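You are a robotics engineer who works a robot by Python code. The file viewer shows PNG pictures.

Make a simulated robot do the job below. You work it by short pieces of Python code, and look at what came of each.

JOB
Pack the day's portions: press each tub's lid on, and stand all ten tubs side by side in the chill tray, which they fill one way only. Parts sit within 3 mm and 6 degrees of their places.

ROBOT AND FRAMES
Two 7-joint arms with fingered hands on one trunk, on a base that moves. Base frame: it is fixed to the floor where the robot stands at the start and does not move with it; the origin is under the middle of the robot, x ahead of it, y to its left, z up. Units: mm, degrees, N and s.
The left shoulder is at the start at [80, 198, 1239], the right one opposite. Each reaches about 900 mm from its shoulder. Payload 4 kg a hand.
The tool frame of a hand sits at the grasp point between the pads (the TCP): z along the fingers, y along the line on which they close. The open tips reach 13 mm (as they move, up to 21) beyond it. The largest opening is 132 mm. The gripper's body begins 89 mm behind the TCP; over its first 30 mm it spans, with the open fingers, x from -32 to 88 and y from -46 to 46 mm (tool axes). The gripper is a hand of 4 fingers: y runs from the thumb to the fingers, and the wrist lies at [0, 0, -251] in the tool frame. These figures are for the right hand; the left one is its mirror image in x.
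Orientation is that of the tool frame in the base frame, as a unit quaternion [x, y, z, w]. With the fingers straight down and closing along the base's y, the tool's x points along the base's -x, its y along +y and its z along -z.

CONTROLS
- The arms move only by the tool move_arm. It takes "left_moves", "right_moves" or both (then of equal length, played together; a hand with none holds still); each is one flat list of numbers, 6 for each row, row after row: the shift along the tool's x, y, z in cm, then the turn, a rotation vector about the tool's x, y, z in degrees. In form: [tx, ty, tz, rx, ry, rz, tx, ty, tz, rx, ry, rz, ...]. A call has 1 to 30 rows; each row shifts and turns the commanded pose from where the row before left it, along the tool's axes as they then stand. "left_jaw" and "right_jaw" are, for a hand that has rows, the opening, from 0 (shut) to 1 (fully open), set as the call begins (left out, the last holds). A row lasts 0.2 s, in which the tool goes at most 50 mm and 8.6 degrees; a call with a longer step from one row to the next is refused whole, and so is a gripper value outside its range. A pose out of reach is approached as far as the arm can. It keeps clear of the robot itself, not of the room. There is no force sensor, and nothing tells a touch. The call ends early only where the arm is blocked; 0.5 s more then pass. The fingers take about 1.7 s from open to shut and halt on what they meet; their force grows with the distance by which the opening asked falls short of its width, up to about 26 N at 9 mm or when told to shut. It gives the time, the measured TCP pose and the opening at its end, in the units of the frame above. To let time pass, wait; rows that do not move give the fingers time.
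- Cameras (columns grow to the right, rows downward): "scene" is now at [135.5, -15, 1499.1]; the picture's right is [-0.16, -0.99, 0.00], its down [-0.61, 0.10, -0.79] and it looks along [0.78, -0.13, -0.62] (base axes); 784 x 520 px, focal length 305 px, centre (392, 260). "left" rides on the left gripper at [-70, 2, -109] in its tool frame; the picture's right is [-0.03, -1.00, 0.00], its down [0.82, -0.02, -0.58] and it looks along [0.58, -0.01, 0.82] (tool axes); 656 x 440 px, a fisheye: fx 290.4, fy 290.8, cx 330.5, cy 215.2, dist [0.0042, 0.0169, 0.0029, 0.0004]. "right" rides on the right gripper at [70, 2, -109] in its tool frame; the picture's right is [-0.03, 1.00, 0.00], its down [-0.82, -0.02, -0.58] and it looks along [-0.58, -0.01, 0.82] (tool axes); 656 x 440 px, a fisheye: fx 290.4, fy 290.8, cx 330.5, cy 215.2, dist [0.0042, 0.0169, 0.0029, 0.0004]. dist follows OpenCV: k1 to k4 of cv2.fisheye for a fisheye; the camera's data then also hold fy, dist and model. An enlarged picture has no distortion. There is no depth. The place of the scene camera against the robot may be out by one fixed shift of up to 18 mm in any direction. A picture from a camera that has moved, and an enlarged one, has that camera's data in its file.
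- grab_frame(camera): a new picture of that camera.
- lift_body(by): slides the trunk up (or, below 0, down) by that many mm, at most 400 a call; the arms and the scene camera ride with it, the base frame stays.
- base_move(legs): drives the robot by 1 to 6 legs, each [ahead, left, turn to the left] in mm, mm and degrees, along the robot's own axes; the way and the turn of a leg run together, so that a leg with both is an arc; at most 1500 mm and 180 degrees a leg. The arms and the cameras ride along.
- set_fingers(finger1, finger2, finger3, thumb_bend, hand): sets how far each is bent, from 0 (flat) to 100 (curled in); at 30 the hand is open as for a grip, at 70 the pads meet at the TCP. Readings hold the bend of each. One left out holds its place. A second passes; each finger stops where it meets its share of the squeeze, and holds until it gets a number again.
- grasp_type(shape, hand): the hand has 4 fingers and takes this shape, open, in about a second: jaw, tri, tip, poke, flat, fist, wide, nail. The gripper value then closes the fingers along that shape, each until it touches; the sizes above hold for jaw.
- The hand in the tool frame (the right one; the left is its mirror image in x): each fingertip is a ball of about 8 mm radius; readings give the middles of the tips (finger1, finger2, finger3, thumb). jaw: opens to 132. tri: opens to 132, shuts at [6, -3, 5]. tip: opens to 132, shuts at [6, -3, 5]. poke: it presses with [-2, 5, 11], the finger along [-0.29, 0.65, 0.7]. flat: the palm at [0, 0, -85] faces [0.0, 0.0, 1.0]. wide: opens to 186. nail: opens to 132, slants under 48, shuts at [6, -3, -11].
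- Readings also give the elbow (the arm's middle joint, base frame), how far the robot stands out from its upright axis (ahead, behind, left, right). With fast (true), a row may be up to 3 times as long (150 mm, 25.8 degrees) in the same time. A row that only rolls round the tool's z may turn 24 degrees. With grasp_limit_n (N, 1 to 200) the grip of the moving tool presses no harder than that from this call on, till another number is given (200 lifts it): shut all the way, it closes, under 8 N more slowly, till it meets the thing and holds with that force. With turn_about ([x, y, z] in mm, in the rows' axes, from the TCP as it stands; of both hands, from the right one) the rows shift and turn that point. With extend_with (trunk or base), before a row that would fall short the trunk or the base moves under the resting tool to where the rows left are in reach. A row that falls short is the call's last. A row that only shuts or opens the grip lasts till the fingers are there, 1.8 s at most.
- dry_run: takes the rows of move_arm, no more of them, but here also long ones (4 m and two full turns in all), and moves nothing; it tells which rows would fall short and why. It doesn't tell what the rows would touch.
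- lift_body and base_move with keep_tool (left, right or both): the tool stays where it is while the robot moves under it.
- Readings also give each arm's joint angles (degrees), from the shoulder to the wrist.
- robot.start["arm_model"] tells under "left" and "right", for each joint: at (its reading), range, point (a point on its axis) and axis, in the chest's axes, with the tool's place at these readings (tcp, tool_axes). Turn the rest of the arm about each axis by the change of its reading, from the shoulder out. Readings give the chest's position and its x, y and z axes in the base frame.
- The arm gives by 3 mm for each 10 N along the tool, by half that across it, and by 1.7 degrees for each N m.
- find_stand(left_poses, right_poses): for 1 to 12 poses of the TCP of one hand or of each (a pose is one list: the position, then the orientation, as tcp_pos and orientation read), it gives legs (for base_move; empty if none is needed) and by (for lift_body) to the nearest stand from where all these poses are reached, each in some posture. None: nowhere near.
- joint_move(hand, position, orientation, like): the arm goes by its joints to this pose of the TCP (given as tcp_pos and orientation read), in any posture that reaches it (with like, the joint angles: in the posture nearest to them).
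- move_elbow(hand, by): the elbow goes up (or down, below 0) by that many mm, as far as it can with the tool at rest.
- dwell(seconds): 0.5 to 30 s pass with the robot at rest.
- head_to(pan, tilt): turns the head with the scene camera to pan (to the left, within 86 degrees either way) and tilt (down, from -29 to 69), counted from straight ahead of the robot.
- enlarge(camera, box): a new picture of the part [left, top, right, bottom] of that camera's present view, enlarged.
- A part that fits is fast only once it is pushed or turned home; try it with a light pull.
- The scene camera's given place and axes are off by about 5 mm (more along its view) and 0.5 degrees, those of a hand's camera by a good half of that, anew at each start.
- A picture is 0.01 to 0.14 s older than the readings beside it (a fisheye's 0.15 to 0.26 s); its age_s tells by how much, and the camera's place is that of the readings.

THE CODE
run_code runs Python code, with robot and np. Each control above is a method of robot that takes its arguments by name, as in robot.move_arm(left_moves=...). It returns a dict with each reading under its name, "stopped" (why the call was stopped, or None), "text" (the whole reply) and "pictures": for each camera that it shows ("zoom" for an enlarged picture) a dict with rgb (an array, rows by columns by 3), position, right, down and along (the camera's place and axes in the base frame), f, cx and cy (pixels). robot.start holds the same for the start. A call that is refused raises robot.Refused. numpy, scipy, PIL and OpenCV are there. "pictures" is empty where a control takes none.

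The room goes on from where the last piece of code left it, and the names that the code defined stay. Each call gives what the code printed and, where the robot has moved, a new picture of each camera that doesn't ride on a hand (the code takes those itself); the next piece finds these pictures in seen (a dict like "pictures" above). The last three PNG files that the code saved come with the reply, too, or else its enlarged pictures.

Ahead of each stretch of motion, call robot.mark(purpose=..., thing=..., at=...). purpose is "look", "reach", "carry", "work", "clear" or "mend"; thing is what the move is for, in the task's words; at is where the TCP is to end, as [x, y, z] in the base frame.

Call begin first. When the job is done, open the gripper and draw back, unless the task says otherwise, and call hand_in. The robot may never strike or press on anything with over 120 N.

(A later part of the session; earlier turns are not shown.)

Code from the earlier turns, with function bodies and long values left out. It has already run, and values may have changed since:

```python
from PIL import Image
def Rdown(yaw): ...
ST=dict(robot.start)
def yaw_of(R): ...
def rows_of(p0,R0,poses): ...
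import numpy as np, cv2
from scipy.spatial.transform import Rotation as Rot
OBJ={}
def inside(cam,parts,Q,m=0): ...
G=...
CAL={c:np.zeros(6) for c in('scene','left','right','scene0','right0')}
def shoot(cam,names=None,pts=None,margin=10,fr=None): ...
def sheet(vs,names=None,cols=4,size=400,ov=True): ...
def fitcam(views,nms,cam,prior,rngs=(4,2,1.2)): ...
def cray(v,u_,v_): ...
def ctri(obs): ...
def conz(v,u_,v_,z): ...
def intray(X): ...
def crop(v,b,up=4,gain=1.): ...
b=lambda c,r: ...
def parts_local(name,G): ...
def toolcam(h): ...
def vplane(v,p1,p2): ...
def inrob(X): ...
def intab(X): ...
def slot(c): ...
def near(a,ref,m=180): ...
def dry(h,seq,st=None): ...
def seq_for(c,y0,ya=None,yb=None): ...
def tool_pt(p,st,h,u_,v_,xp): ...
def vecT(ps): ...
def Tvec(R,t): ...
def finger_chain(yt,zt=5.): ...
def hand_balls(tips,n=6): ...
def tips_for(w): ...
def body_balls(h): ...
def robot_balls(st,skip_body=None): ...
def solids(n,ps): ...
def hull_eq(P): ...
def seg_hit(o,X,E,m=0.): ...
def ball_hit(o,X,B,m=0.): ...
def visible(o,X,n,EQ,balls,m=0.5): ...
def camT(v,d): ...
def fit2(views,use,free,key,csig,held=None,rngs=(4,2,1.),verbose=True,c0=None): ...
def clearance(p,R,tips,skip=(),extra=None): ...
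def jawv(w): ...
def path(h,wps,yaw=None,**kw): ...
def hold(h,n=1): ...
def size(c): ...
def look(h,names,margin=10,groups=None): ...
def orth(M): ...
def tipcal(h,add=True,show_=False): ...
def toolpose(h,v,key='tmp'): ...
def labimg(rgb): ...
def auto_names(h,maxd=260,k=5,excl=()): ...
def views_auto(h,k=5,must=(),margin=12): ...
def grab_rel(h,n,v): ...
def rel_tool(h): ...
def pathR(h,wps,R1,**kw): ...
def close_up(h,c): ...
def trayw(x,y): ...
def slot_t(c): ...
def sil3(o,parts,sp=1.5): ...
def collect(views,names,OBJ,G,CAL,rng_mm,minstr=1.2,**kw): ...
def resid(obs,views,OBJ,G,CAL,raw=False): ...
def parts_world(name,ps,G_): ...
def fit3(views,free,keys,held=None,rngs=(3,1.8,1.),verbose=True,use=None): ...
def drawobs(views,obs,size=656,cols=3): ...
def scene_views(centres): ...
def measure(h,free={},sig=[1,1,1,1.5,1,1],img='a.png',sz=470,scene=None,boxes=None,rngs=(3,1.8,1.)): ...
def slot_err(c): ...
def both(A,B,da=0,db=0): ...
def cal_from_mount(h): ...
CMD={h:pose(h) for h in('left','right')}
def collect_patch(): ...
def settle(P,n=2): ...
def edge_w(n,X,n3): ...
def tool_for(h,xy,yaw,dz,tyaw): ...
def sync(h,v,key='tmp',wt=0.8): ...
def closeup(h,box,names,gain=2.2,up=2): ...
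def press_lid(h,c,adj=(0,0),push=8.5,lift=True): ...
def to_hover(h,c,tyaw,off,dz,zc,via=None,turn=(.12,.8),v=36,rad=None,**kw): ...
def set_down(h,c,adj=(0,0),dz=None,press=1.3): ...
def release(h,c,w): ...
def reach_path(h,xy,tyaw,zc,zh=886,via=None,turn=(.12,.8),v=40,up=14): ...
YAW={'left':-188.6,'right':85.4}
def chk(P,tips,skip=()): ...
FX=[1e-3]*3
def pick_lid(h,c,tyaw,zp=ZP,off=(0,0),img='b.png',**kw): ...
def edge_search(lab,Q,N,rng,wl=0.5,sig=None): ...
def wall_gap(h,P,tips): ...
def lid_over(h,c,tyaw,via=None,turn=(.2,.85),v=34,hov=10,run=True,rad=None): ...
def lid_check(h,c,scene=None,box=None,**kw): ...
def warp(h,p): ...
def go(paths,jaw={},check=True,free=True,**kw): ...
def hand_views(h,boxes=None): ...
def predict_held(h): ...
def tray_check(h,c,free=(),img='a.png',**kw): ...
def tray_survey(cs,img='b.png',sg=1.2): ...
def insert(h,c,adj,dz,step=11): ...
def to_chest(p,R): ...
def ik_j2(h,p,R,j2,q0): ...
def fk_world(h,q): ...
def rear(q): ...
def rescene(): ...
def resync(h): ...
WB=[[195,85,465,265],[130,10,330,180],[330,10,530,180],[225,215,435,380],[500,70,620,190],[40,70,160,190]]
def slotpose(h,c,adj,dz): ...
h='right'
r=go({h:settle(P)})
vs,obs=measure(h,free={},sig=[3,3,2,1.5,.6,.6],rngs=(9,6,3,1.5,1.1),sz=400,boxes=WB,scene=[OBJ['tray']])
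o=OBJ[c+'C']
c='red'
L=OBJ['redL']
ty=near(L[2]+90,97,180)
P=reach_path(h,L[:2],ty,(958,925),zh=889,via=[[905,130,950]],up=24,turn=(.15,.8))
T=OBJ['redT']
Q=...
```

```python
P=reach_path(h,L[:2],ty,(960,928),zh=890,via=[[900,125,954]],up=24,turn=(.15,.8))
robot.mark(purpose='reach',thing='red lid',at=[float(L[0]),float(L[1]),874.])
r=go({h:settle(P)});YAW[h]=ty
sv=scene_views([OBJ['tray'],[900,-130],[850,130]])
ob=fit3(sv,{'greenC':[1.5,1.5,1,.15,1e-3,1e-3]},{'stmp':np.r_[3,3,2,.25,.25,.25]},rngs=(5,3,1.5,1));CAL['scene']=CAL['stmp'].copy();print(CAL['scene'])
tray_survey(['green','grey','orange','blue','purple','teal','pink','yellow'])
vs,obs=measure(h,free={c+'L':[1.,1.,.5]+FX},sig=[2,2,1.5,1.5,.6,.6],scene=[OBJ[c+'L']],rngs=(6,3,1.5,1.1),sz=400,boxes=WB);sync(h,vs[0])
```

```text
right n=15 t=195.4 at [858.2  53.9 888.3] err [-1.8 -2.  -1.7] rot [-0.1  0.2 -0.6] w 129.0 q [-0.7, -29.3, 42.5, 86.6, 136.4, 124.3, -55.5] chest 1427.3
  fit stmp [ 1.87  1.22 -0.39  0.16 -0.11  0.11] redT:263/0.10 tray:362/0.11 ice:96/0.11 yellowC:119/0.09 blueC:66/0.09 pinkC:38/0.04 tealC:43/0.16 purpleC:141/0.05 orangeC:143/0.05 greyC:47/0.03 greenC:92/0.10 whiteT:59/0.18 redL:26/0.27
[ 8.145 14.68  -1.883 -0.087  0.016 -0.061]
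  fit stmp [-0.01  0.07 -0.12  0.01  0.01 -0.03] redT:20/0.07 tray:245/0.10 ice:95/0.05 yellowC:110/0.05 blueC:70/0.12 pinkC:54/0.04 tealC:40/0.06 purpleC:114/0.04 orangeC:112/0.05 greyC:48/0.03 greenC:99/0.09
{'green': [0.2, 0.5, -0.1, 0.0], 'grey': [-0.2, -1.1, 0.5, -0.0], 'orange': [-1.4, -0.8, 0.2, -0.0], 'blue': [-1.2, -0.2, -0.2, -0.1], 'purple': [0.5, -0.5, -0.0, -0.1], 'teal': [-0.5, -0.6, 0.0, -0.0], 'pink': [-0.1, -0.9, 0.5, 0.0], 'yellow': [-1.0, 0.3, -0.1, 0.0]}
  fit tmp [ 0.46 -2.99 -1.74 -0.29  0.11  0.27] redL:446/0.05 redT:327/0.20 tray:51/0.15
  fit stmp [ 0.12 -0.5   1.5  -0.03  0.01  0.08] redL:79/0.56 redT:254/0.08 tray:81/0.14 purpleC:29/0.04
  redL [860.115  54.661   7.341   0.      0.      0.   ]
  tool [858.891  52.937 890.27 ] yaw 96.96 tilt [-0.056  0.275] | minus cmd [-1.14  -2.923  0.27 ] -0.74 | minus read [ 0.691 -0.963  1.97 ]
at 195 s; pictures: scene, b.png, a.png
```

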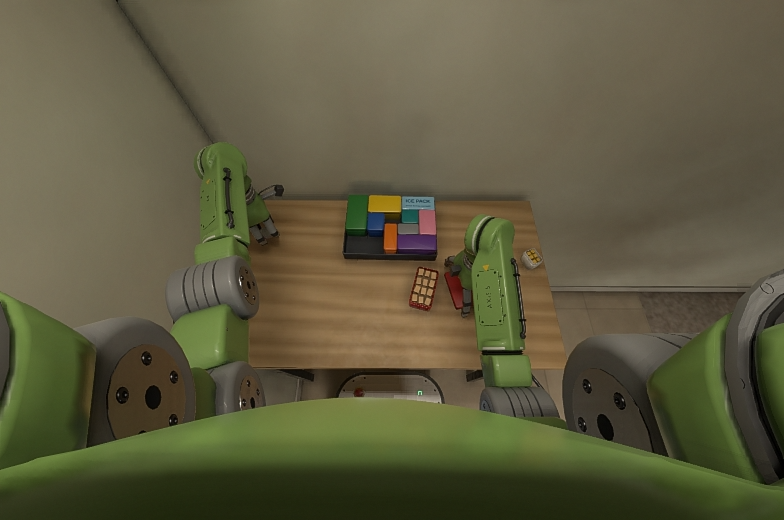

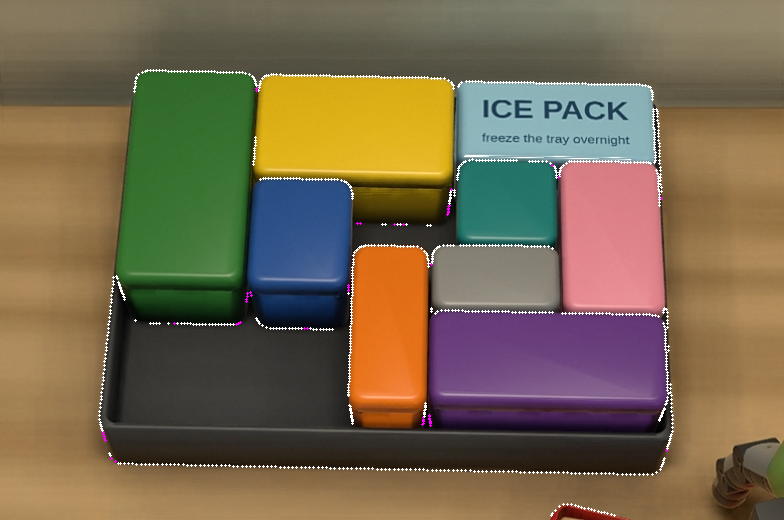

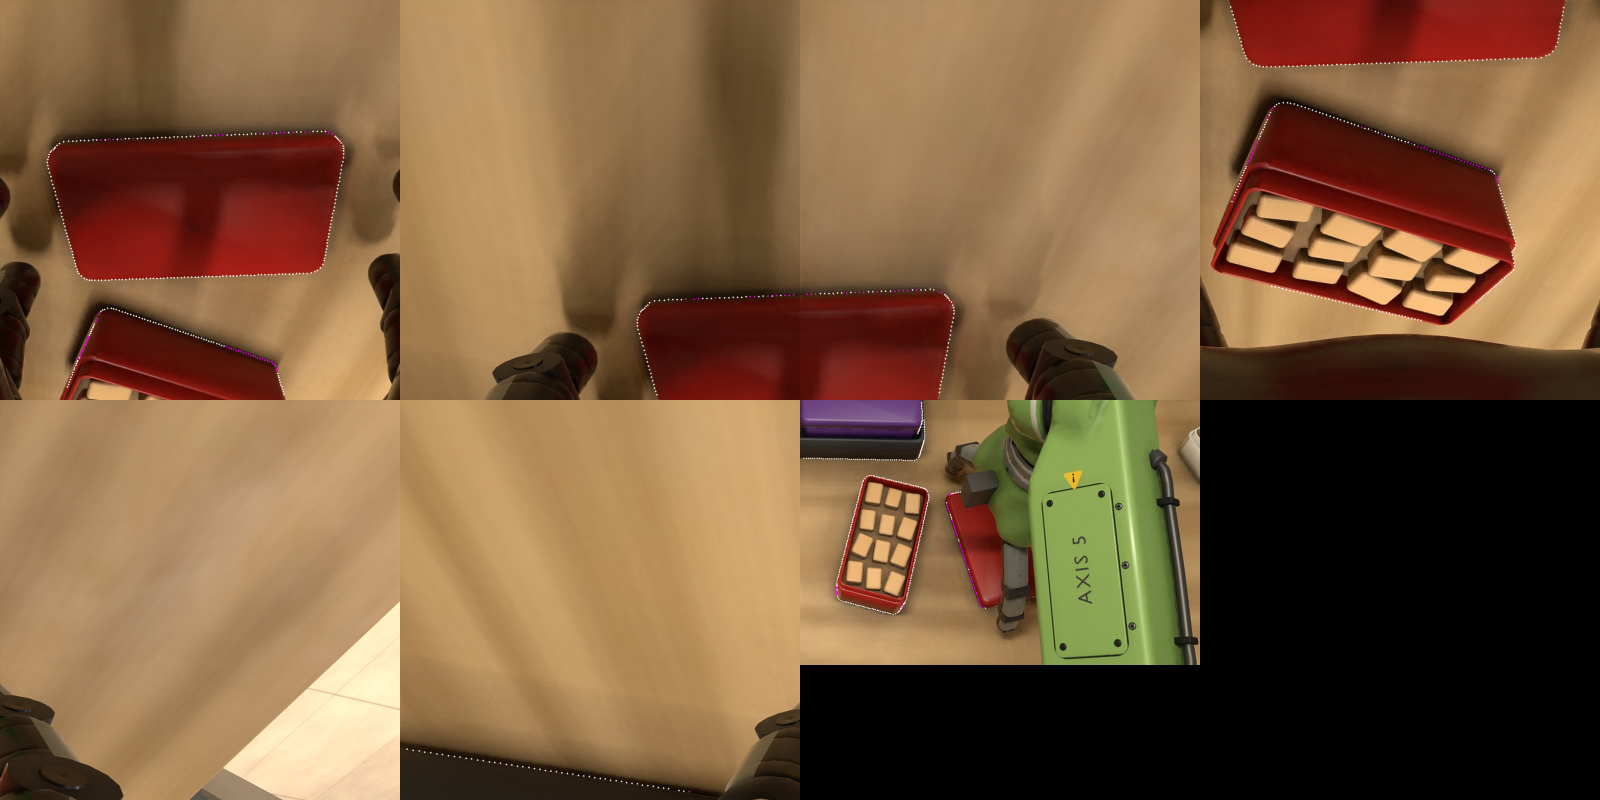

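```python
vs=pick_lid(h,c,97,zp=873.8,boxes=WB)
```

```text
right n=3 t=197.2 at [860.1  57.5 872.1] err [-0.   2.8 -1.7] rot [-0.3 -0.2  0.1] w 128.7 q [-1.3, -27.8, 39.6, 85.6, 138.9, 120.0, -52.9] chest 1427.3
 right n=2 t=198.3 at [859.9  57.9 872.4] err [-0.2  3.2 -1.4] rot [-0.2 -0.1  0.1] w 105.4 q [-1.4, -27.8, 39.6, 85.6, 138.8, 120.2, -52.9] chest 1427.3
   [[18.2, 60.0, 4.7], [-18.4, 59.8, 5.6], [-18.8, -60.4, 5.0], [19.0, -61.2, 4.3]]
  fit tmp [ 0.1  -0.12 -1.73  0.36 -0.12 -0.12] redL:363/0.07 redT:228/0.44 tray:35/0.06
  redL [861.25   55.895   7.848  -0.214   0.013  -0.047]
  in tool redL [ 1.624  0.121 15.033] x axis [-0.002 -1.     0.004] z axis [ 0.012 -0.004 -1.   ]
   tool-cmd [0.943 3.019 0.079]
at 198 s; pictures: scene, b.png
```

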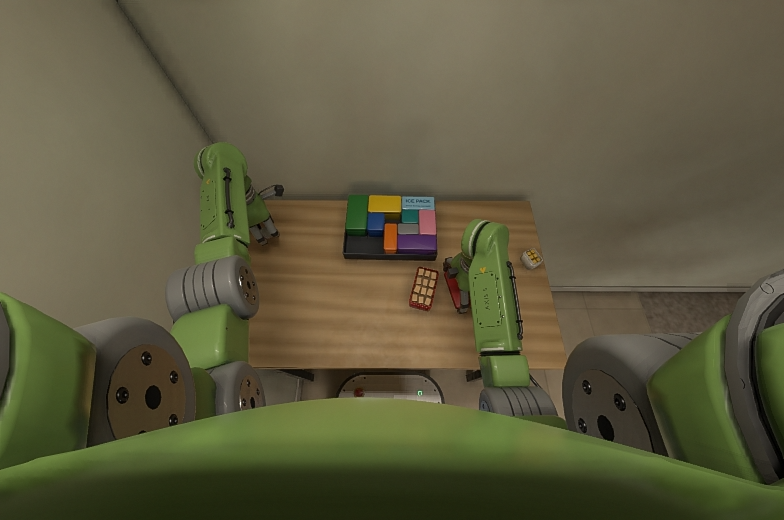

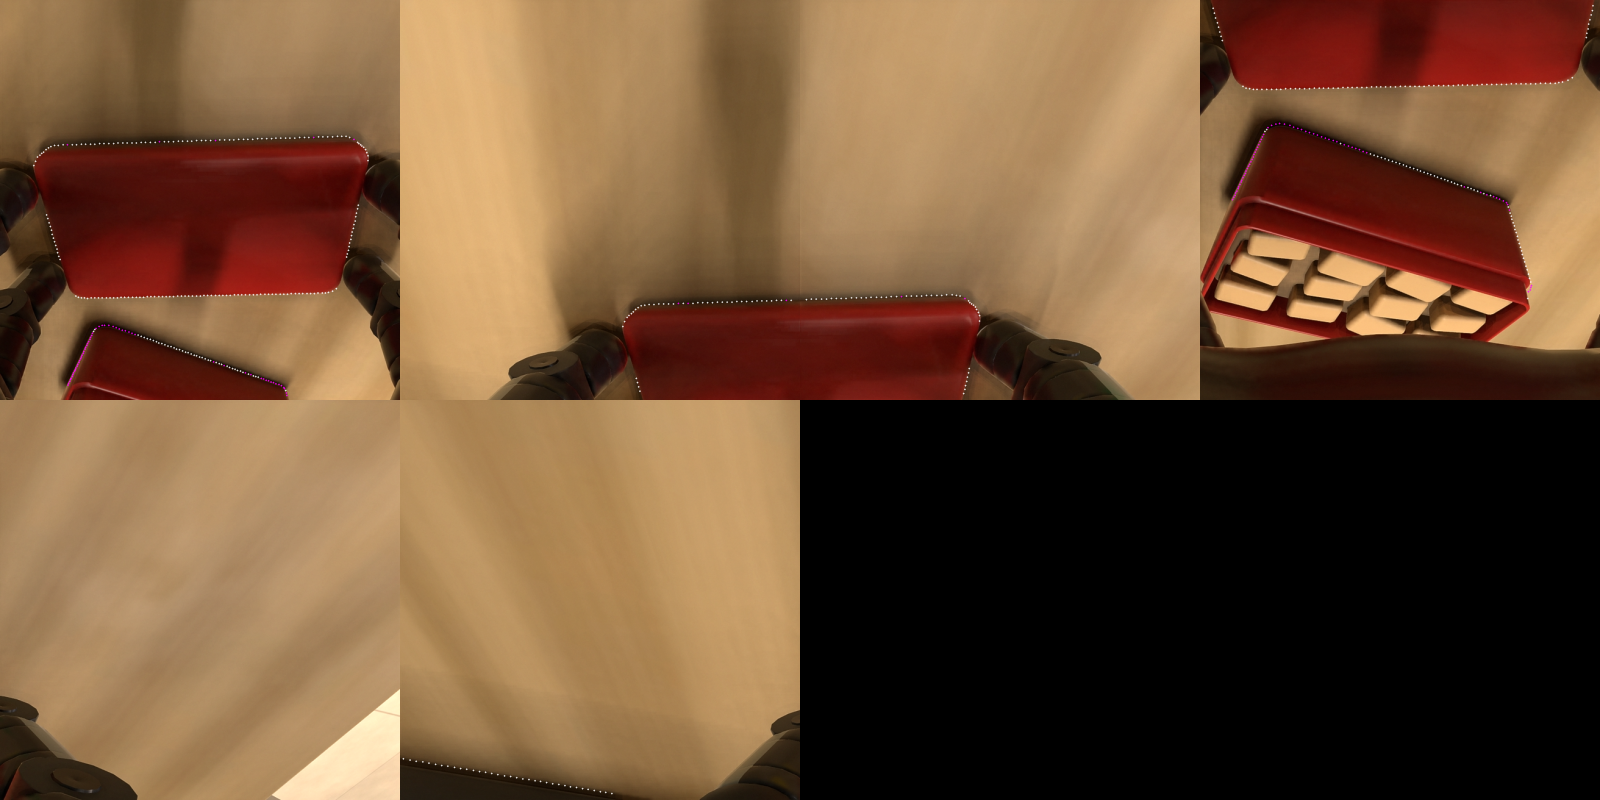

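```python
sync(h,vs[0])
lid_over(h,c,69,v=32,rad=[20,9],turn=(.3,.88))
predict_held(h)
lid_check(h,c,scene=[OBJ[c+'T']],box=[180,80,480,280],boxes=WB)
```

```text
tool [861.059  57.681 873.879] yaw 97.72 tilt [-0.312 -0.148] | minus cmd [0.943 3.019 0.079] 0.38 | minus read [ 1.159 -0.219  1.479]
  near: []
  walls (np.float64(477.8), np.float64(239.5)) 7
 right n=9 t=200.3 at [863.7 156.7 925.6] err [-0.6 -1.1 -0.6] rot [ 0.4 -0.3 -0.2] w 98.8 q [-19.7, -25.2, 40.7, 91.6, 129.3, 136.0, -15.9] chest 1426.8
   [[17.2, 57.0, 5.2], [-17.6, 57.2, 5.1], [-17.5, -58.6, 4.9], [18.2, -59.2, 5.4]]
  fit tmp [ 2.32  0.72 -1.9   0.37 -0.17 -0.02] redL:316/0.06 redT:232/0.28 tray:274/0.10 purpleC:64/0.46 orangeC:18/0.36 pinkC:12/0.93
  fit stmp [-0.05 -0.01 -0.25  0.    0.01 -0.07] redL:8/0.09 redT:38/0.51 tray:65/0.11 purpleC:10/0.40 orangeC:40/0.15
  redT [863.096 156.055 -20.808  -0.     -0.     -0.   ]
  redL [864.036 157.263 -21.062  53.319   0.758  -0.337]
  in tool redL [ 1.528 -0.649 15.166] x axis [-0.001 -1.     0.003] z axis [ 0.016 -0.003 -1.   ]
  tool [863.935 158.969 927.557] yaw 68.91 tilt [ 0.247 -0.285] | minus cmd [-0.344  1.187  1.345] -0.10 | minus read [0.235 2.269 1.957]
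lid-tub [0.94  1.208] -0.2544652574842061
at 200 s; pictures: scene, a.png, b.png
```

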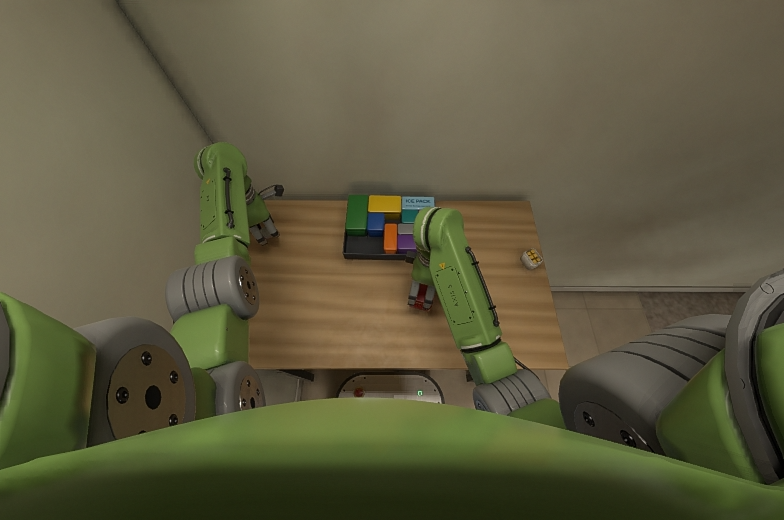

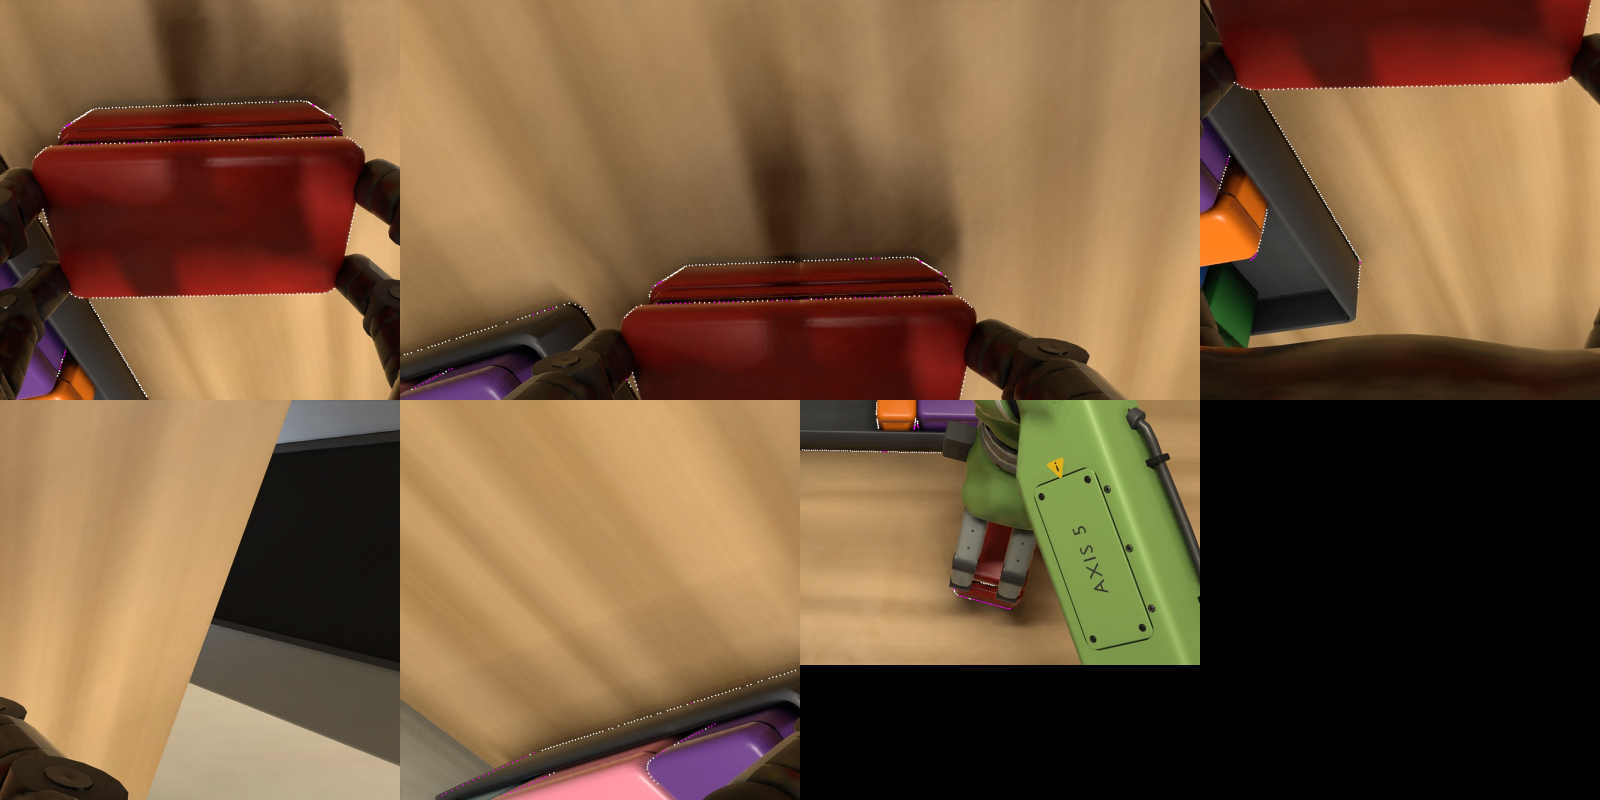

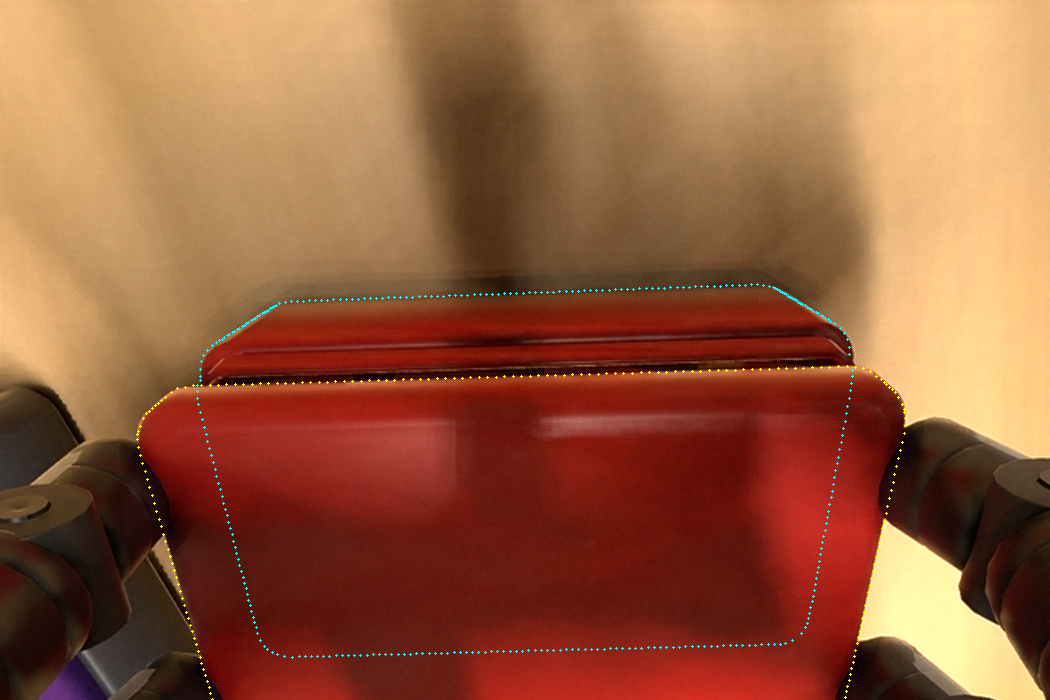

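```python
chk([(np.r_[OBJ['redT'][:2],903],Rdown(69.1))],ST['right_fingertips'],['redT','redL'])
ok=press_lid(h,c)
if ok:
    close_up(h,c)
    vs,obs=measure(h,rngs=(4,2,1.1),sz=400,scene=[OBJ[c+'C']],boxes=WB);sync(h,vs[0])
    Image.fromarray(closeup(h,[180,80,480,280],[c+'C'],gain=1.8,up=1.6)[:700]).save('b.png')
```

```text
near: []
 right n=5 t=201.6 at [863.4 156.6 906.7] err [ 0.4 -1.2 -0.4] rot [ 0.   0.  -0.1] w 98.6 q [-19.7, -23.8, 37.4, 90.8, 131.9, 131.6, -13.3] chest 1426.3
  short of seat by 1.5 [[17.2, 57.0, 5.2], [-17.6, 57.2, 5.1], [-17.5, -58.6, 4.9], [18.2, -59.2, 5.4]]
 right n=3 t=202.4 at [866.  157.6 905.2] err [ 3.  -0.2  5.6] rot [ 0.1 -0.1  0.1] w 98.6 q [-19.7, -23.3, 36.9, 90.5, 132.4, 130.9, -12.9] chest 1427.1
  pressed, gave by 7.5 [[17.2, 57.0, 5.2], [-17.5, 57.5, 4.8], [-17.5, -57.5, 4.3], [18.7, -58.7, 6.1]]
 right n=5 t=203.5 at [863.  156.5 924.5] err [-0.  -1.3 -2.6] rot [0.1 0.3 0.2] w 98.7 q [-19.7, -25.2, 40.8, 91.3, 128.8, 136.4, -16.6] chest 1427.3
[[17.2, 57.0, 5.2], [-18.2, 57.3, 5.3], [-17.5, -57.5, 4.3], [18.7, -58.7, 6.1]]
  fit tmp [ 2.06 -1.41 -0.61  0.32 -0.24  0.03] tray:292/0.05 purpleC:62/0.46 redC:407/0.10 orangeC:20/0.20 greenC:9/0.90 pinkC:8/1.20
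  fit stmp [-0.04 -0.03  0.   -0.01  0.01 -0.05] tray:66/0.12 purpleC:13/0.50 orangeC:40/0.12
  redC [861.301 155.294 -20.664  16.983  -0.246   0.46 ]
  in tool redC [ 1.59  -0.389 48.633] x axis [-0.003 -1.     0.004] z axis [ 0.001 -0.004 -1.   ]
  tool [861.712 157.226 924.682] yaw 69.17 tilt [-0.026  0.304] | minus cmd [-1.335 -0.569 -2.463] 0.01 | minus read [-1.288  0.726  0.182]
at 204 s; pictures: scene, a.png, b.png
```

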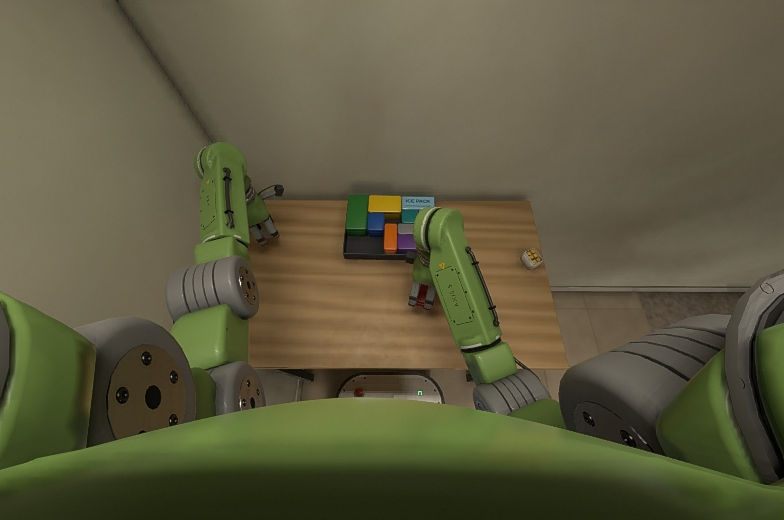

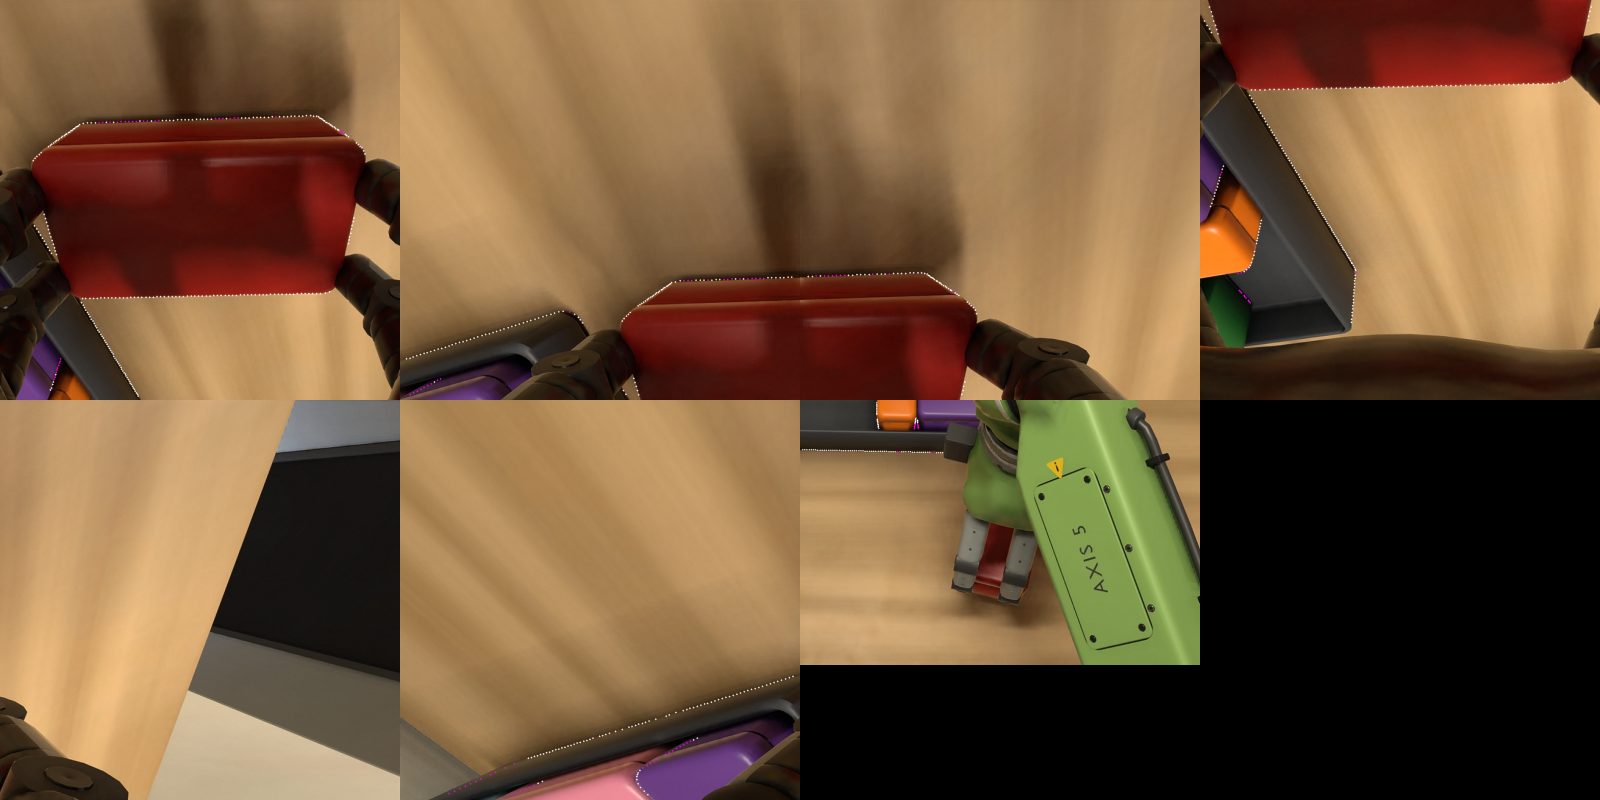

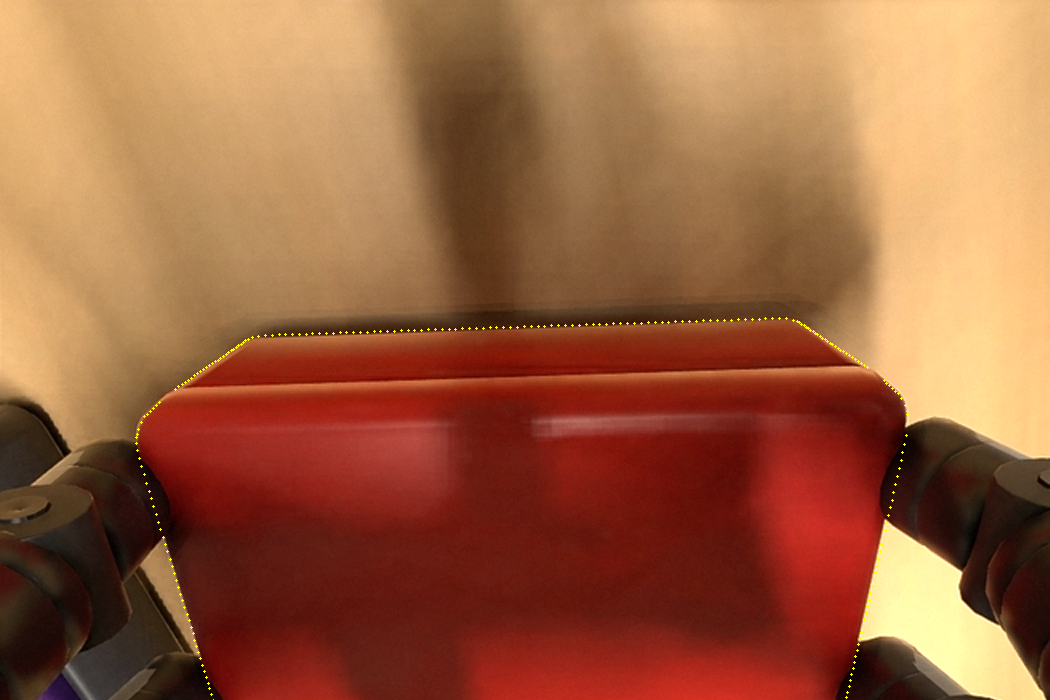

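```python
p,R=CMD[h];pt,Rt_=tool_for(h,trayw(*(slot_t(c)+np.array([-.8,0.]))),slot(c)[2],67,-7);zt=pt[2]+7
P=pathR(h,[np.r_[884,205,zt],np.r_[pt[:2],zt],pt],Rt_,rad=[24,14],turn=(.12,.85),v=34,w=7.5)
print([tuple(np.round(a).astype(int).tolist())+(round(yaw_of(b)),) for a,b in P],len(P))
robot.mark(purpose='carry',thing='red tub',at=[float(a) for a in np.r_[slot(c)[:2],938]])
r=go({h:settle(P)});YAW[h]=yaw_of(CMD[h][1]);print(r[h+'_fingertips'])
predict_held(h)
vs,obs=measure(h,free={},sig=[2,2,1.5,1,.4,.4],rngs=(5,2.5,1.1),sz=400,boxes=WB,scene=[OBJ['tray']])
o=OBJ[c+'C'];print(slot_err(c),intray(vecT(o)[1]+vecT(o)[0][:,2]*38)[:2]-slot_t(c))
```

```text
[(867, 168, 937, 69), (873, 181, 953, 65), (877, 191, 965, 58), (884, 201, 975, 51), (893, 212, 980, 44), (905, 222, 982, 37), (918, 232, 982, 30), (930, 242, 982, 23), (942, 252, 982, 16), (955, 262, 982, 9), (967, 272, 982, 2), (979, 281, 982, -5), (1000, 298, 982, -7), (1008, 305, 975, -7)] 14
 right n=16 t=206.9 at [1009.2  303.4  973.8] err [ 0.9 -1.4 -0.9] rot [ 0.2 -0.   0. ] w 98.7 q [-32.2, 22.1, 17.1, 68.9, 127.7, 137.9, 71.1] chest 1430.0
[[17.2, 57.0, 5.2], [-18.2, 57.3, 5.3], [-17.5, -57.5, 4.3], [18.7, -58.7, 6.1]]
  fit tmp [ 2.11 -0.6  -1.85  0.07 -0.16 -0.22] tray:307/0.06 ice:15/0.36 yellowC:178/0.02 blueC:94/0.14 orangeC:38/0.08 greenC:192/0.04 redC:395/0.15 purpleC:88/0.09 whiteL:23/0.22 pinkC:15/0.11
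  fit stmp [-0.33  0.28 -1.61 -0.02  0.04 -0.21] tray:79/0.19 ice:56/0.08 pinkC:15/0.04 redC:58/0.64
  redC [1007.819  307.656  -96.642   68.549    0.239    0.092]
  in tool redC [ 1.542 -0.372 48.8  ] x axis [-0.005 -1.     0.005] z axis [-0.001 -0.005 -1.   ]
[ 0.047  3.292  0.235 50.749] [0.127 3.141]
at 207 s; pictures: scene, a.png
```

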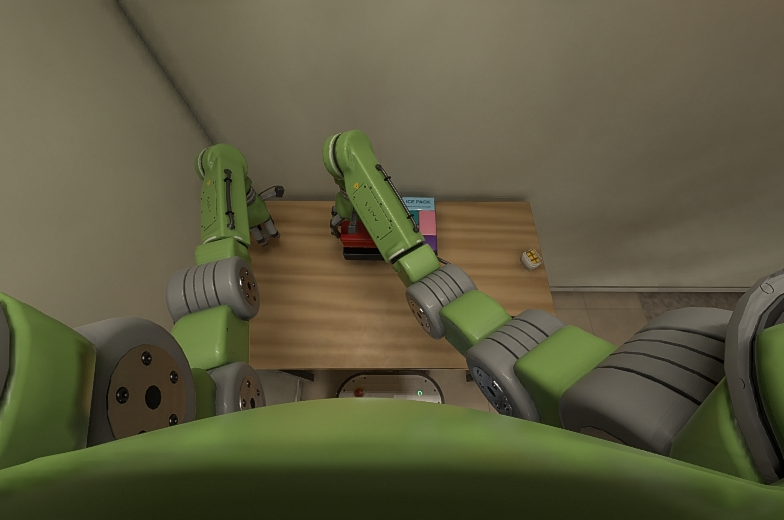

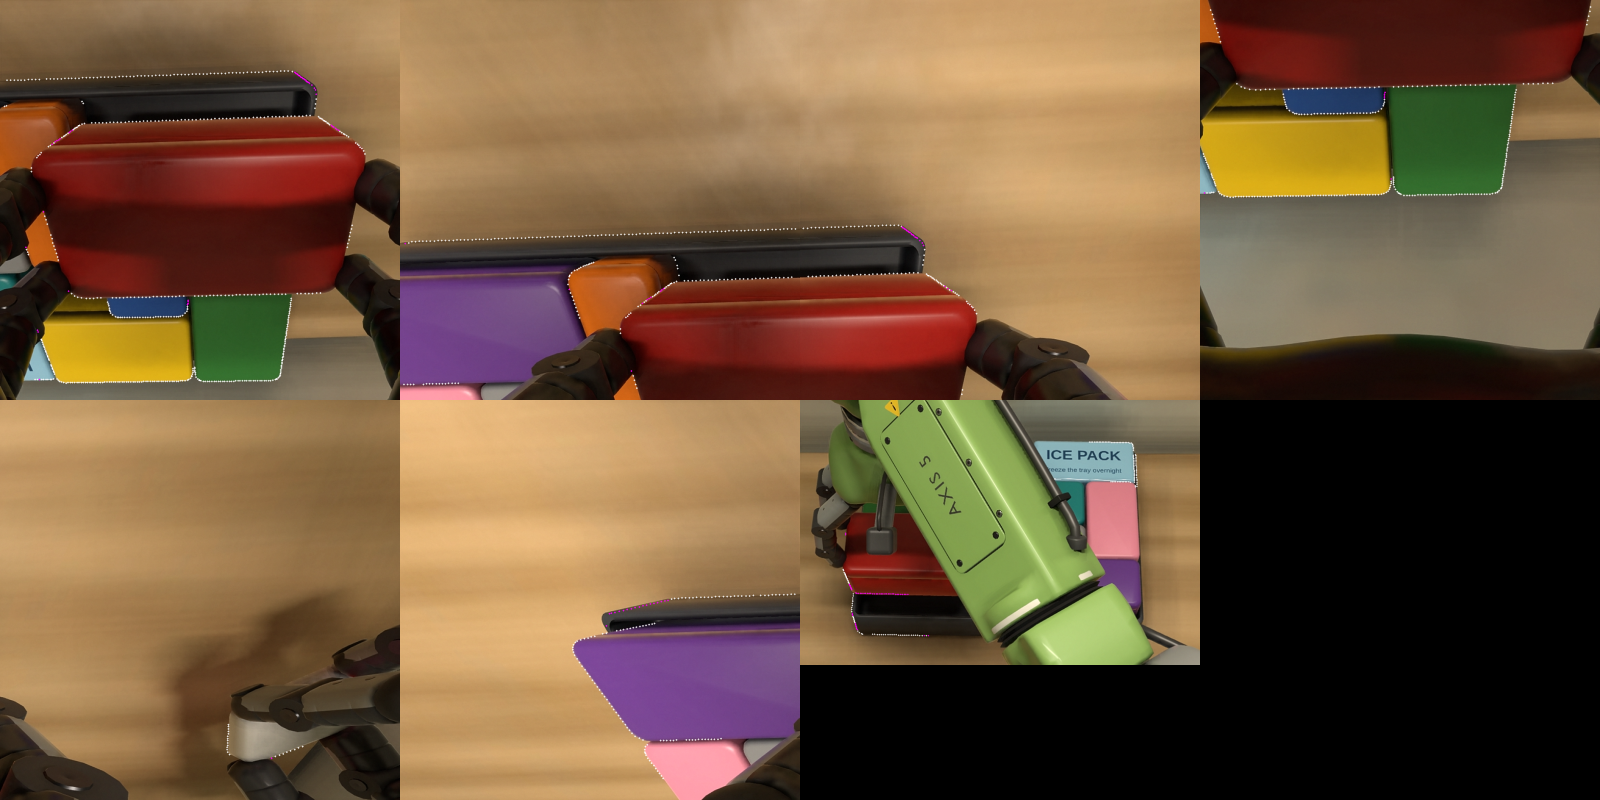

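```python
sync(h,vs[0])
P=[slotpose(h,c,a,z) for a,z in [((-.8,.6),66),((-1.0,.3),57),((-1.0,.3),47),((-.9,.2),42)]]
r=go({h:settle(P)});print(r[h+'_fingertips'])
predict_held(h)
vs,obs=measure(h,free={},sig=[2,2,1.5,1,.4,.4],rngs=(5,2.5,1.1),sz=400,boxes=WB,scene=[OBJ['tray']])
o=OBJ[c+'C'];print(slot_err(c),intray(vecT(o)[1]+vecT(o)[0][:,2]*38)[:2]-slot_t(c))
```

```text
tool [1009.434  307.897  976.425] yaw -6.90 tilt [ 0.17  -0.002] | minus cmd [1.184 3.061 1.714] 0.14 | minus read [0.234 4.497 2.625]
 right n=6 t=208.2 at [1009.2  300.   947.6] err [ 1.1 -5.1 -2.3] rot [-0.1  0.1 -0.1] w 98.7 q [-32.0, 22.5, 13.7, 68.3, 131.8, 131.7, 75.4] chest 1430.0
[[17.2, 57.0, 5.2], [-18.2, 57.3, 5.3], [-17.5, -57.5, 4.3], [18.7, -58.7, 6.1]]
  fit tmp [ 1.63 -1.01 -1.8  -0.19 -0.16 -0.15] tray:299/0.08 yellowC:123/0.03 blueC:123/0.05 orangeC:48/0.17 greenC:162/0.06 redC:391/0.13 whiteL:23/0.34 pinkC:9/0.05 purpleC:70/0.09
  fit stmp [-0.31  0.32 -1.45 -0.01  0.03 -0.2 ] tray:80/0.21 ice:64/0.08 pinkC:19/0.02 redC:55/0.17
  redC [1006.258  303.753  -96.849   42.524   -0.024    0.107]
  in tool redC [ 1.637 -0.249 48.61 ] x axis [-0.004 -1.     0.006] z axis [-0.002 -0.006 -1.   ]
[-1.034 -0.77   0.027 24.724] [-0.966 -0.746]
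at 208 s; pictures: scene, a.png
```

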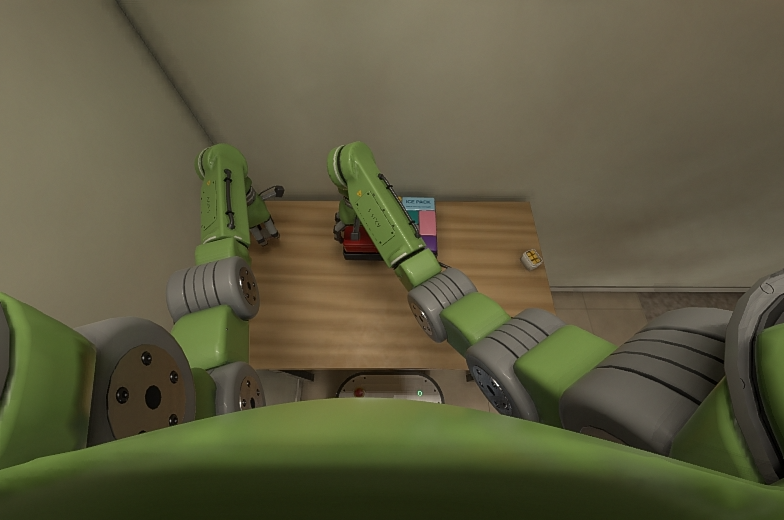

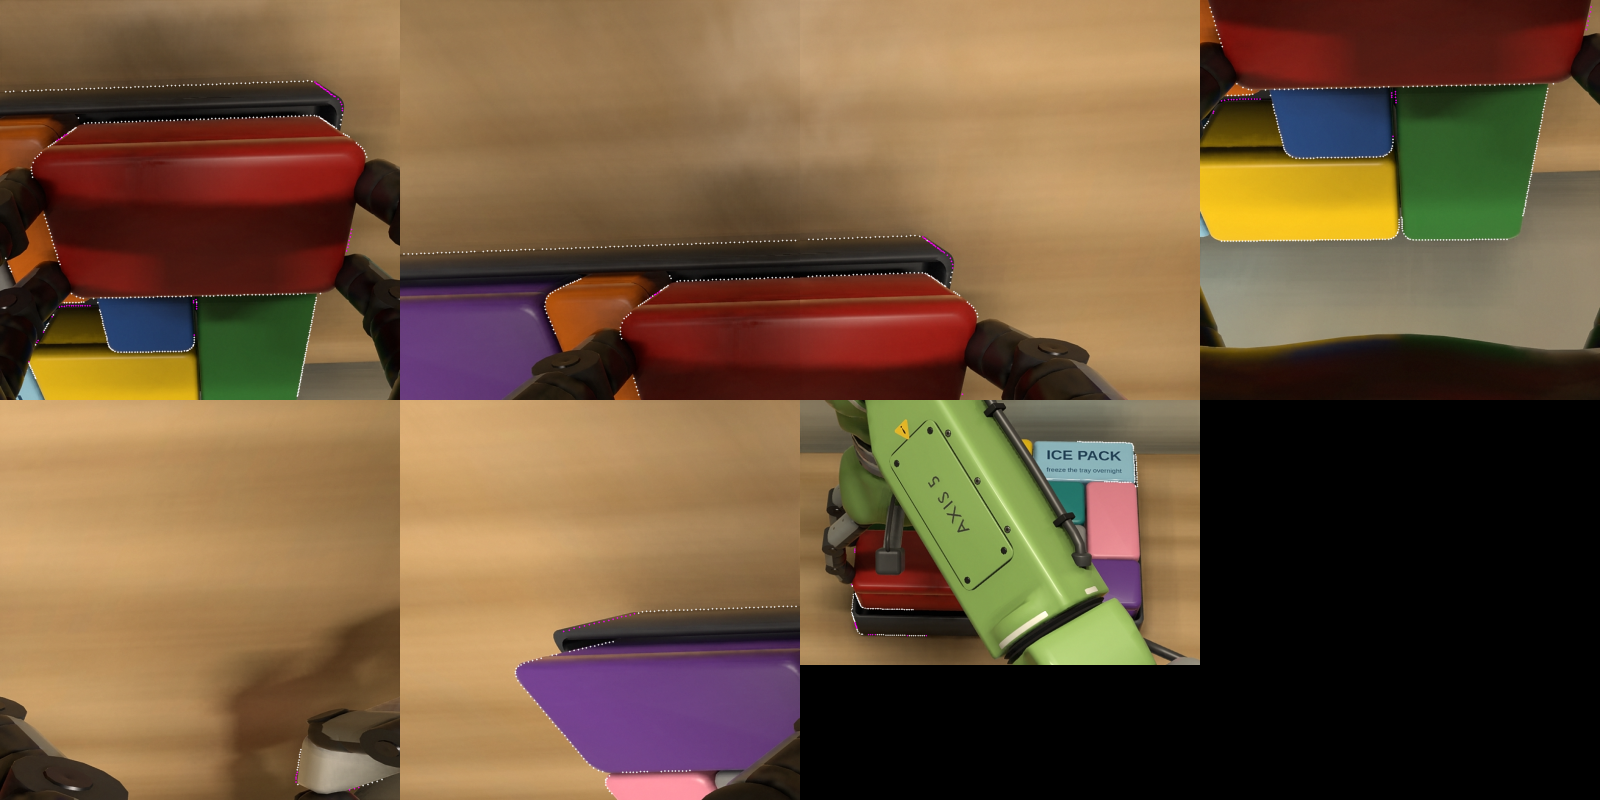

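```python
sync(h,vs[0])
P=[slotpose(h,c,a,z) for a,z in [((-.8,-.3),39),((-.7,-.1),34),((-.7,-.1),31.6)]]
r=go({h:settle(P)});print(r[h+'_fingertips'])
predict_held(h)
vs,obs=measure(h,free={},sig=[2,2,1.5,1,.4,.4],rngs=(4,2.5,1.1),sz=400,boxes=WB,scene=[OBJ['tray']])
o=OBJ[c+'C'];print(slot_err(c),intray(vecT(o)[1]+vecT(o)[0][:,2]*38)[:2]-slot_t(c))
```

```text
tool [1007.945  304.135  950.209] yaw -7.08 tilt [-0.165  0.105] | minus cmd [-0.111 -0.947  0.331] 0.06 | minus read [-1.255  4.135  2.609]
 right n=5 t=209.4 at [1008.3  302.3  937.5] err [ 0.  -2.4 -1.8] rot [-0.1  0.1 -0.1] w 98.7 q [-32.1, 23.1, 12.0, 67.4, 133.8, 128.6, 77.5] chest 1430.0
[[17.2, 57.0, 5.2], [-18.2, 57.3, 5.3], [-17.5, -57.5, 4.3], [18.7, -58.7, 6.1]]
  fit tmp [ 0.95 -0.58 -3.68 -0.31 -0.07 -0.2 ] tray:292/0.10 yellowC:71/0.03 blueC:132/0.07 orangeC:44/0.17 greenC:154/0.07 redC:263/0.05 whiteL:12/0.50 purpleC:72/0.08
  fit stmp [-0.27  0.35 -1.34 -0.01  0.03 -0.17] tray:79/0.29 ice:69/0.08 pinkC:24/0.02 redC:26/0.10
  redC [1006.026  304.73   -96.836   32.077    0.009   -0.045]
  in tool redC [ 1.668 -0.318 48.542] x axis [-0.005 -1.     0.007] z axis [-0.001 -0.007 -1.   ]
[-1.382  0.172  0.04  14.277] [-1.41   0.162]
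at 209 s; pictures: scene, a.png
```

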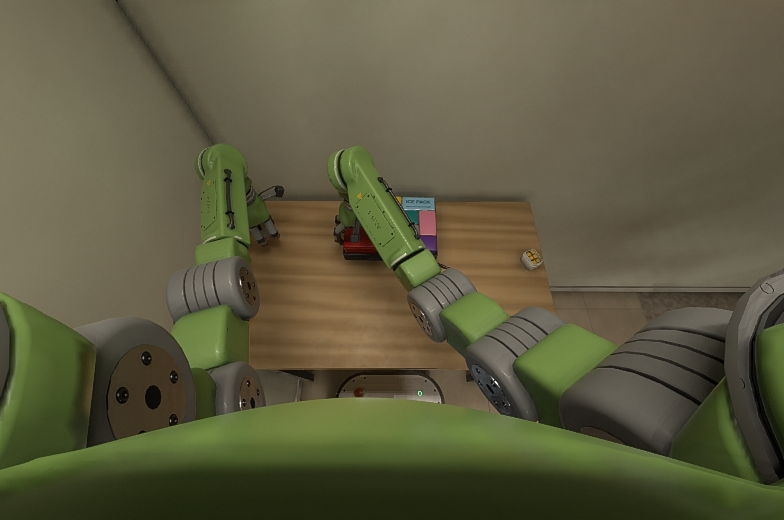

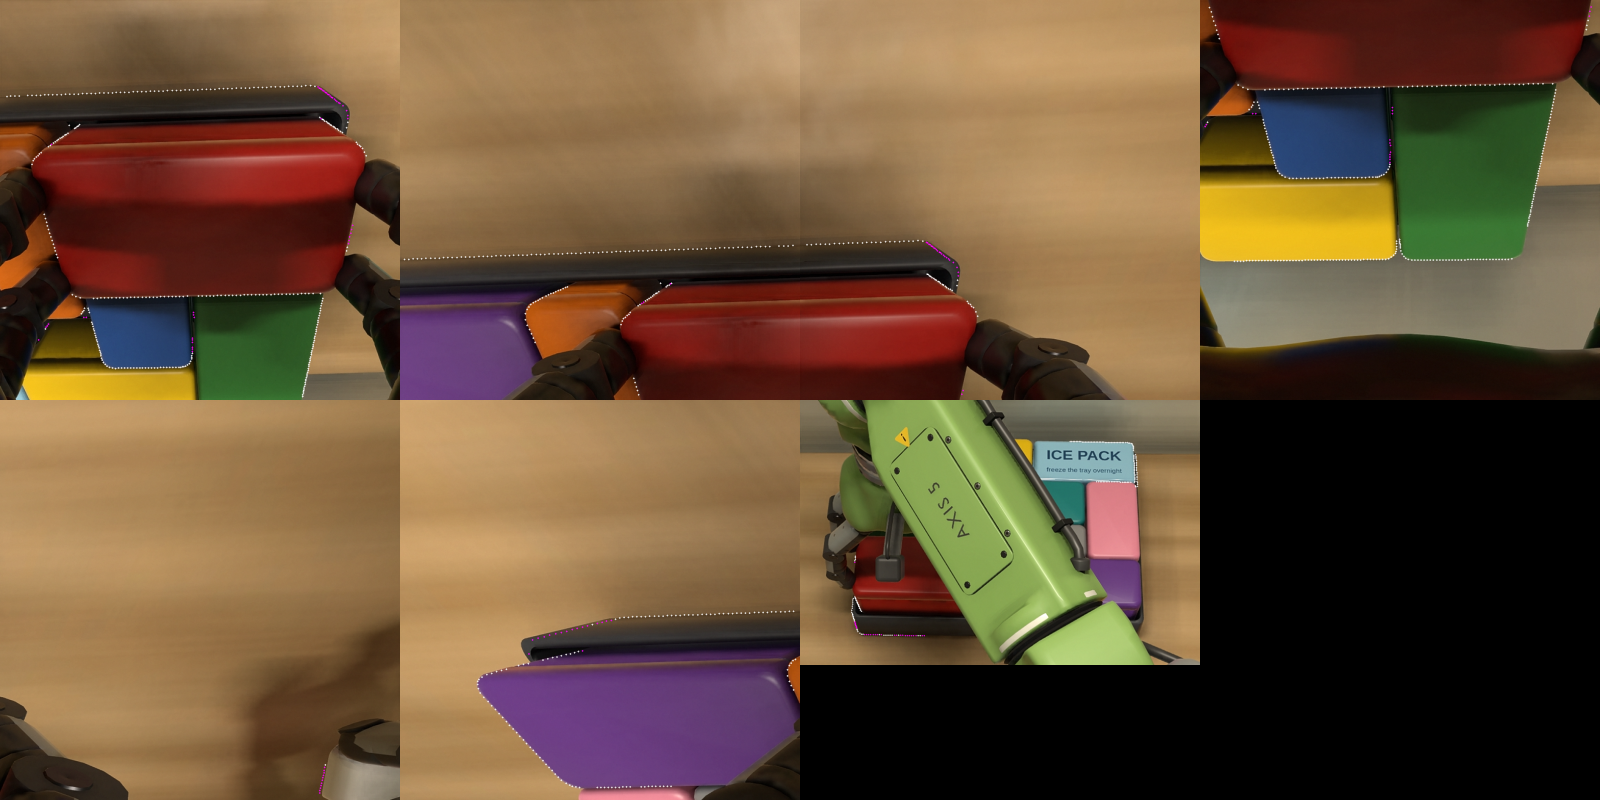

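```python
sync(h,vs[0])
release(h,c,113)
r=robot.enlarge(camera='scene',box=[280,330,560,420]);z=r['pictures']['zoom'];Image.fromarray(z['rgb']).save('a.png')
print(z['rgb'].shape,z['position'],z['f'],z['cx'],z['cy'])
def ray2z(z,u,v,zz):
    d=np.array(z['right'])*(u-z['cx'])/z['f']+np.array(z['down'])*(v-z['cy'])/z['f']+np.array(z['along']);o=np.array(z['position']);return o+d*(zz-o[2])/d[2]
ZZ=z
print(r.get('stands out'),ST['stands out'])
T=OBJ['whiteT']
q=Rot.from_matrix(Rdown(-161.2)).as_quat().tolist();q2=Rot.from_matrix(Rdown(-96.9)).as_quat().tolist()
print(robot.find_stand(left_poses=[[float(T[0]),float(T[1]),897.]+q,[float(T[0]),float(T[1]),960.]+q,[float(slot('white')[0]),float(slot('white')[1]),938.]+q2])['text'])
tray_survey(['red','orange','purple'])
```

```text
tool [1007.68   305.167  939.696] yaw -7.10 tilt [-0.163  0.088] | minus cmd [-0.598  0.497  0.407] 0.01 | minus read [-0.62   2.867  2.196]
 right n=1 t=211.4 at [1010.3  301.2  936.9] err [ 2.6 -4.  -2.8] rot [ 0.  -0.1 -0.1] w 114.9 q [-32.0, 23.0, 12.2, 67.5, 133.7, 128.8, 77.2] chest 1430.0
   [[17.7, 65.8, 5.5], [-18.3, 65.7, 5.5], [-18.0, -65.6, 4.5], [18.8, -65.0, 5.6]]
(520, 784, 3) [ 605.8  276.6 1650.2] 854.3 313.6 -62.0
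None [599.0, 275.0, 391.0, 290.0]
legs: [[75.0, -75.0, 0.0], [0.0, 0.0, -30.0]]
by: -100.0
  fit stmp [-0.34  0.49 -1.31 -0.    0.04 -0.24] tray:91/0.17 ice:67/0.08 pinkC:25/0.03 redC:36/0.04
{'red': [-0.6, -0.2, -0.1, 0.0], 'orange': [-1.4, -0.8, 0.2, -0.0], 'purple': [0.5, -0.5, -0.0, -0.1]}
at 211 s; pictures: scene, a.png, b.png
```

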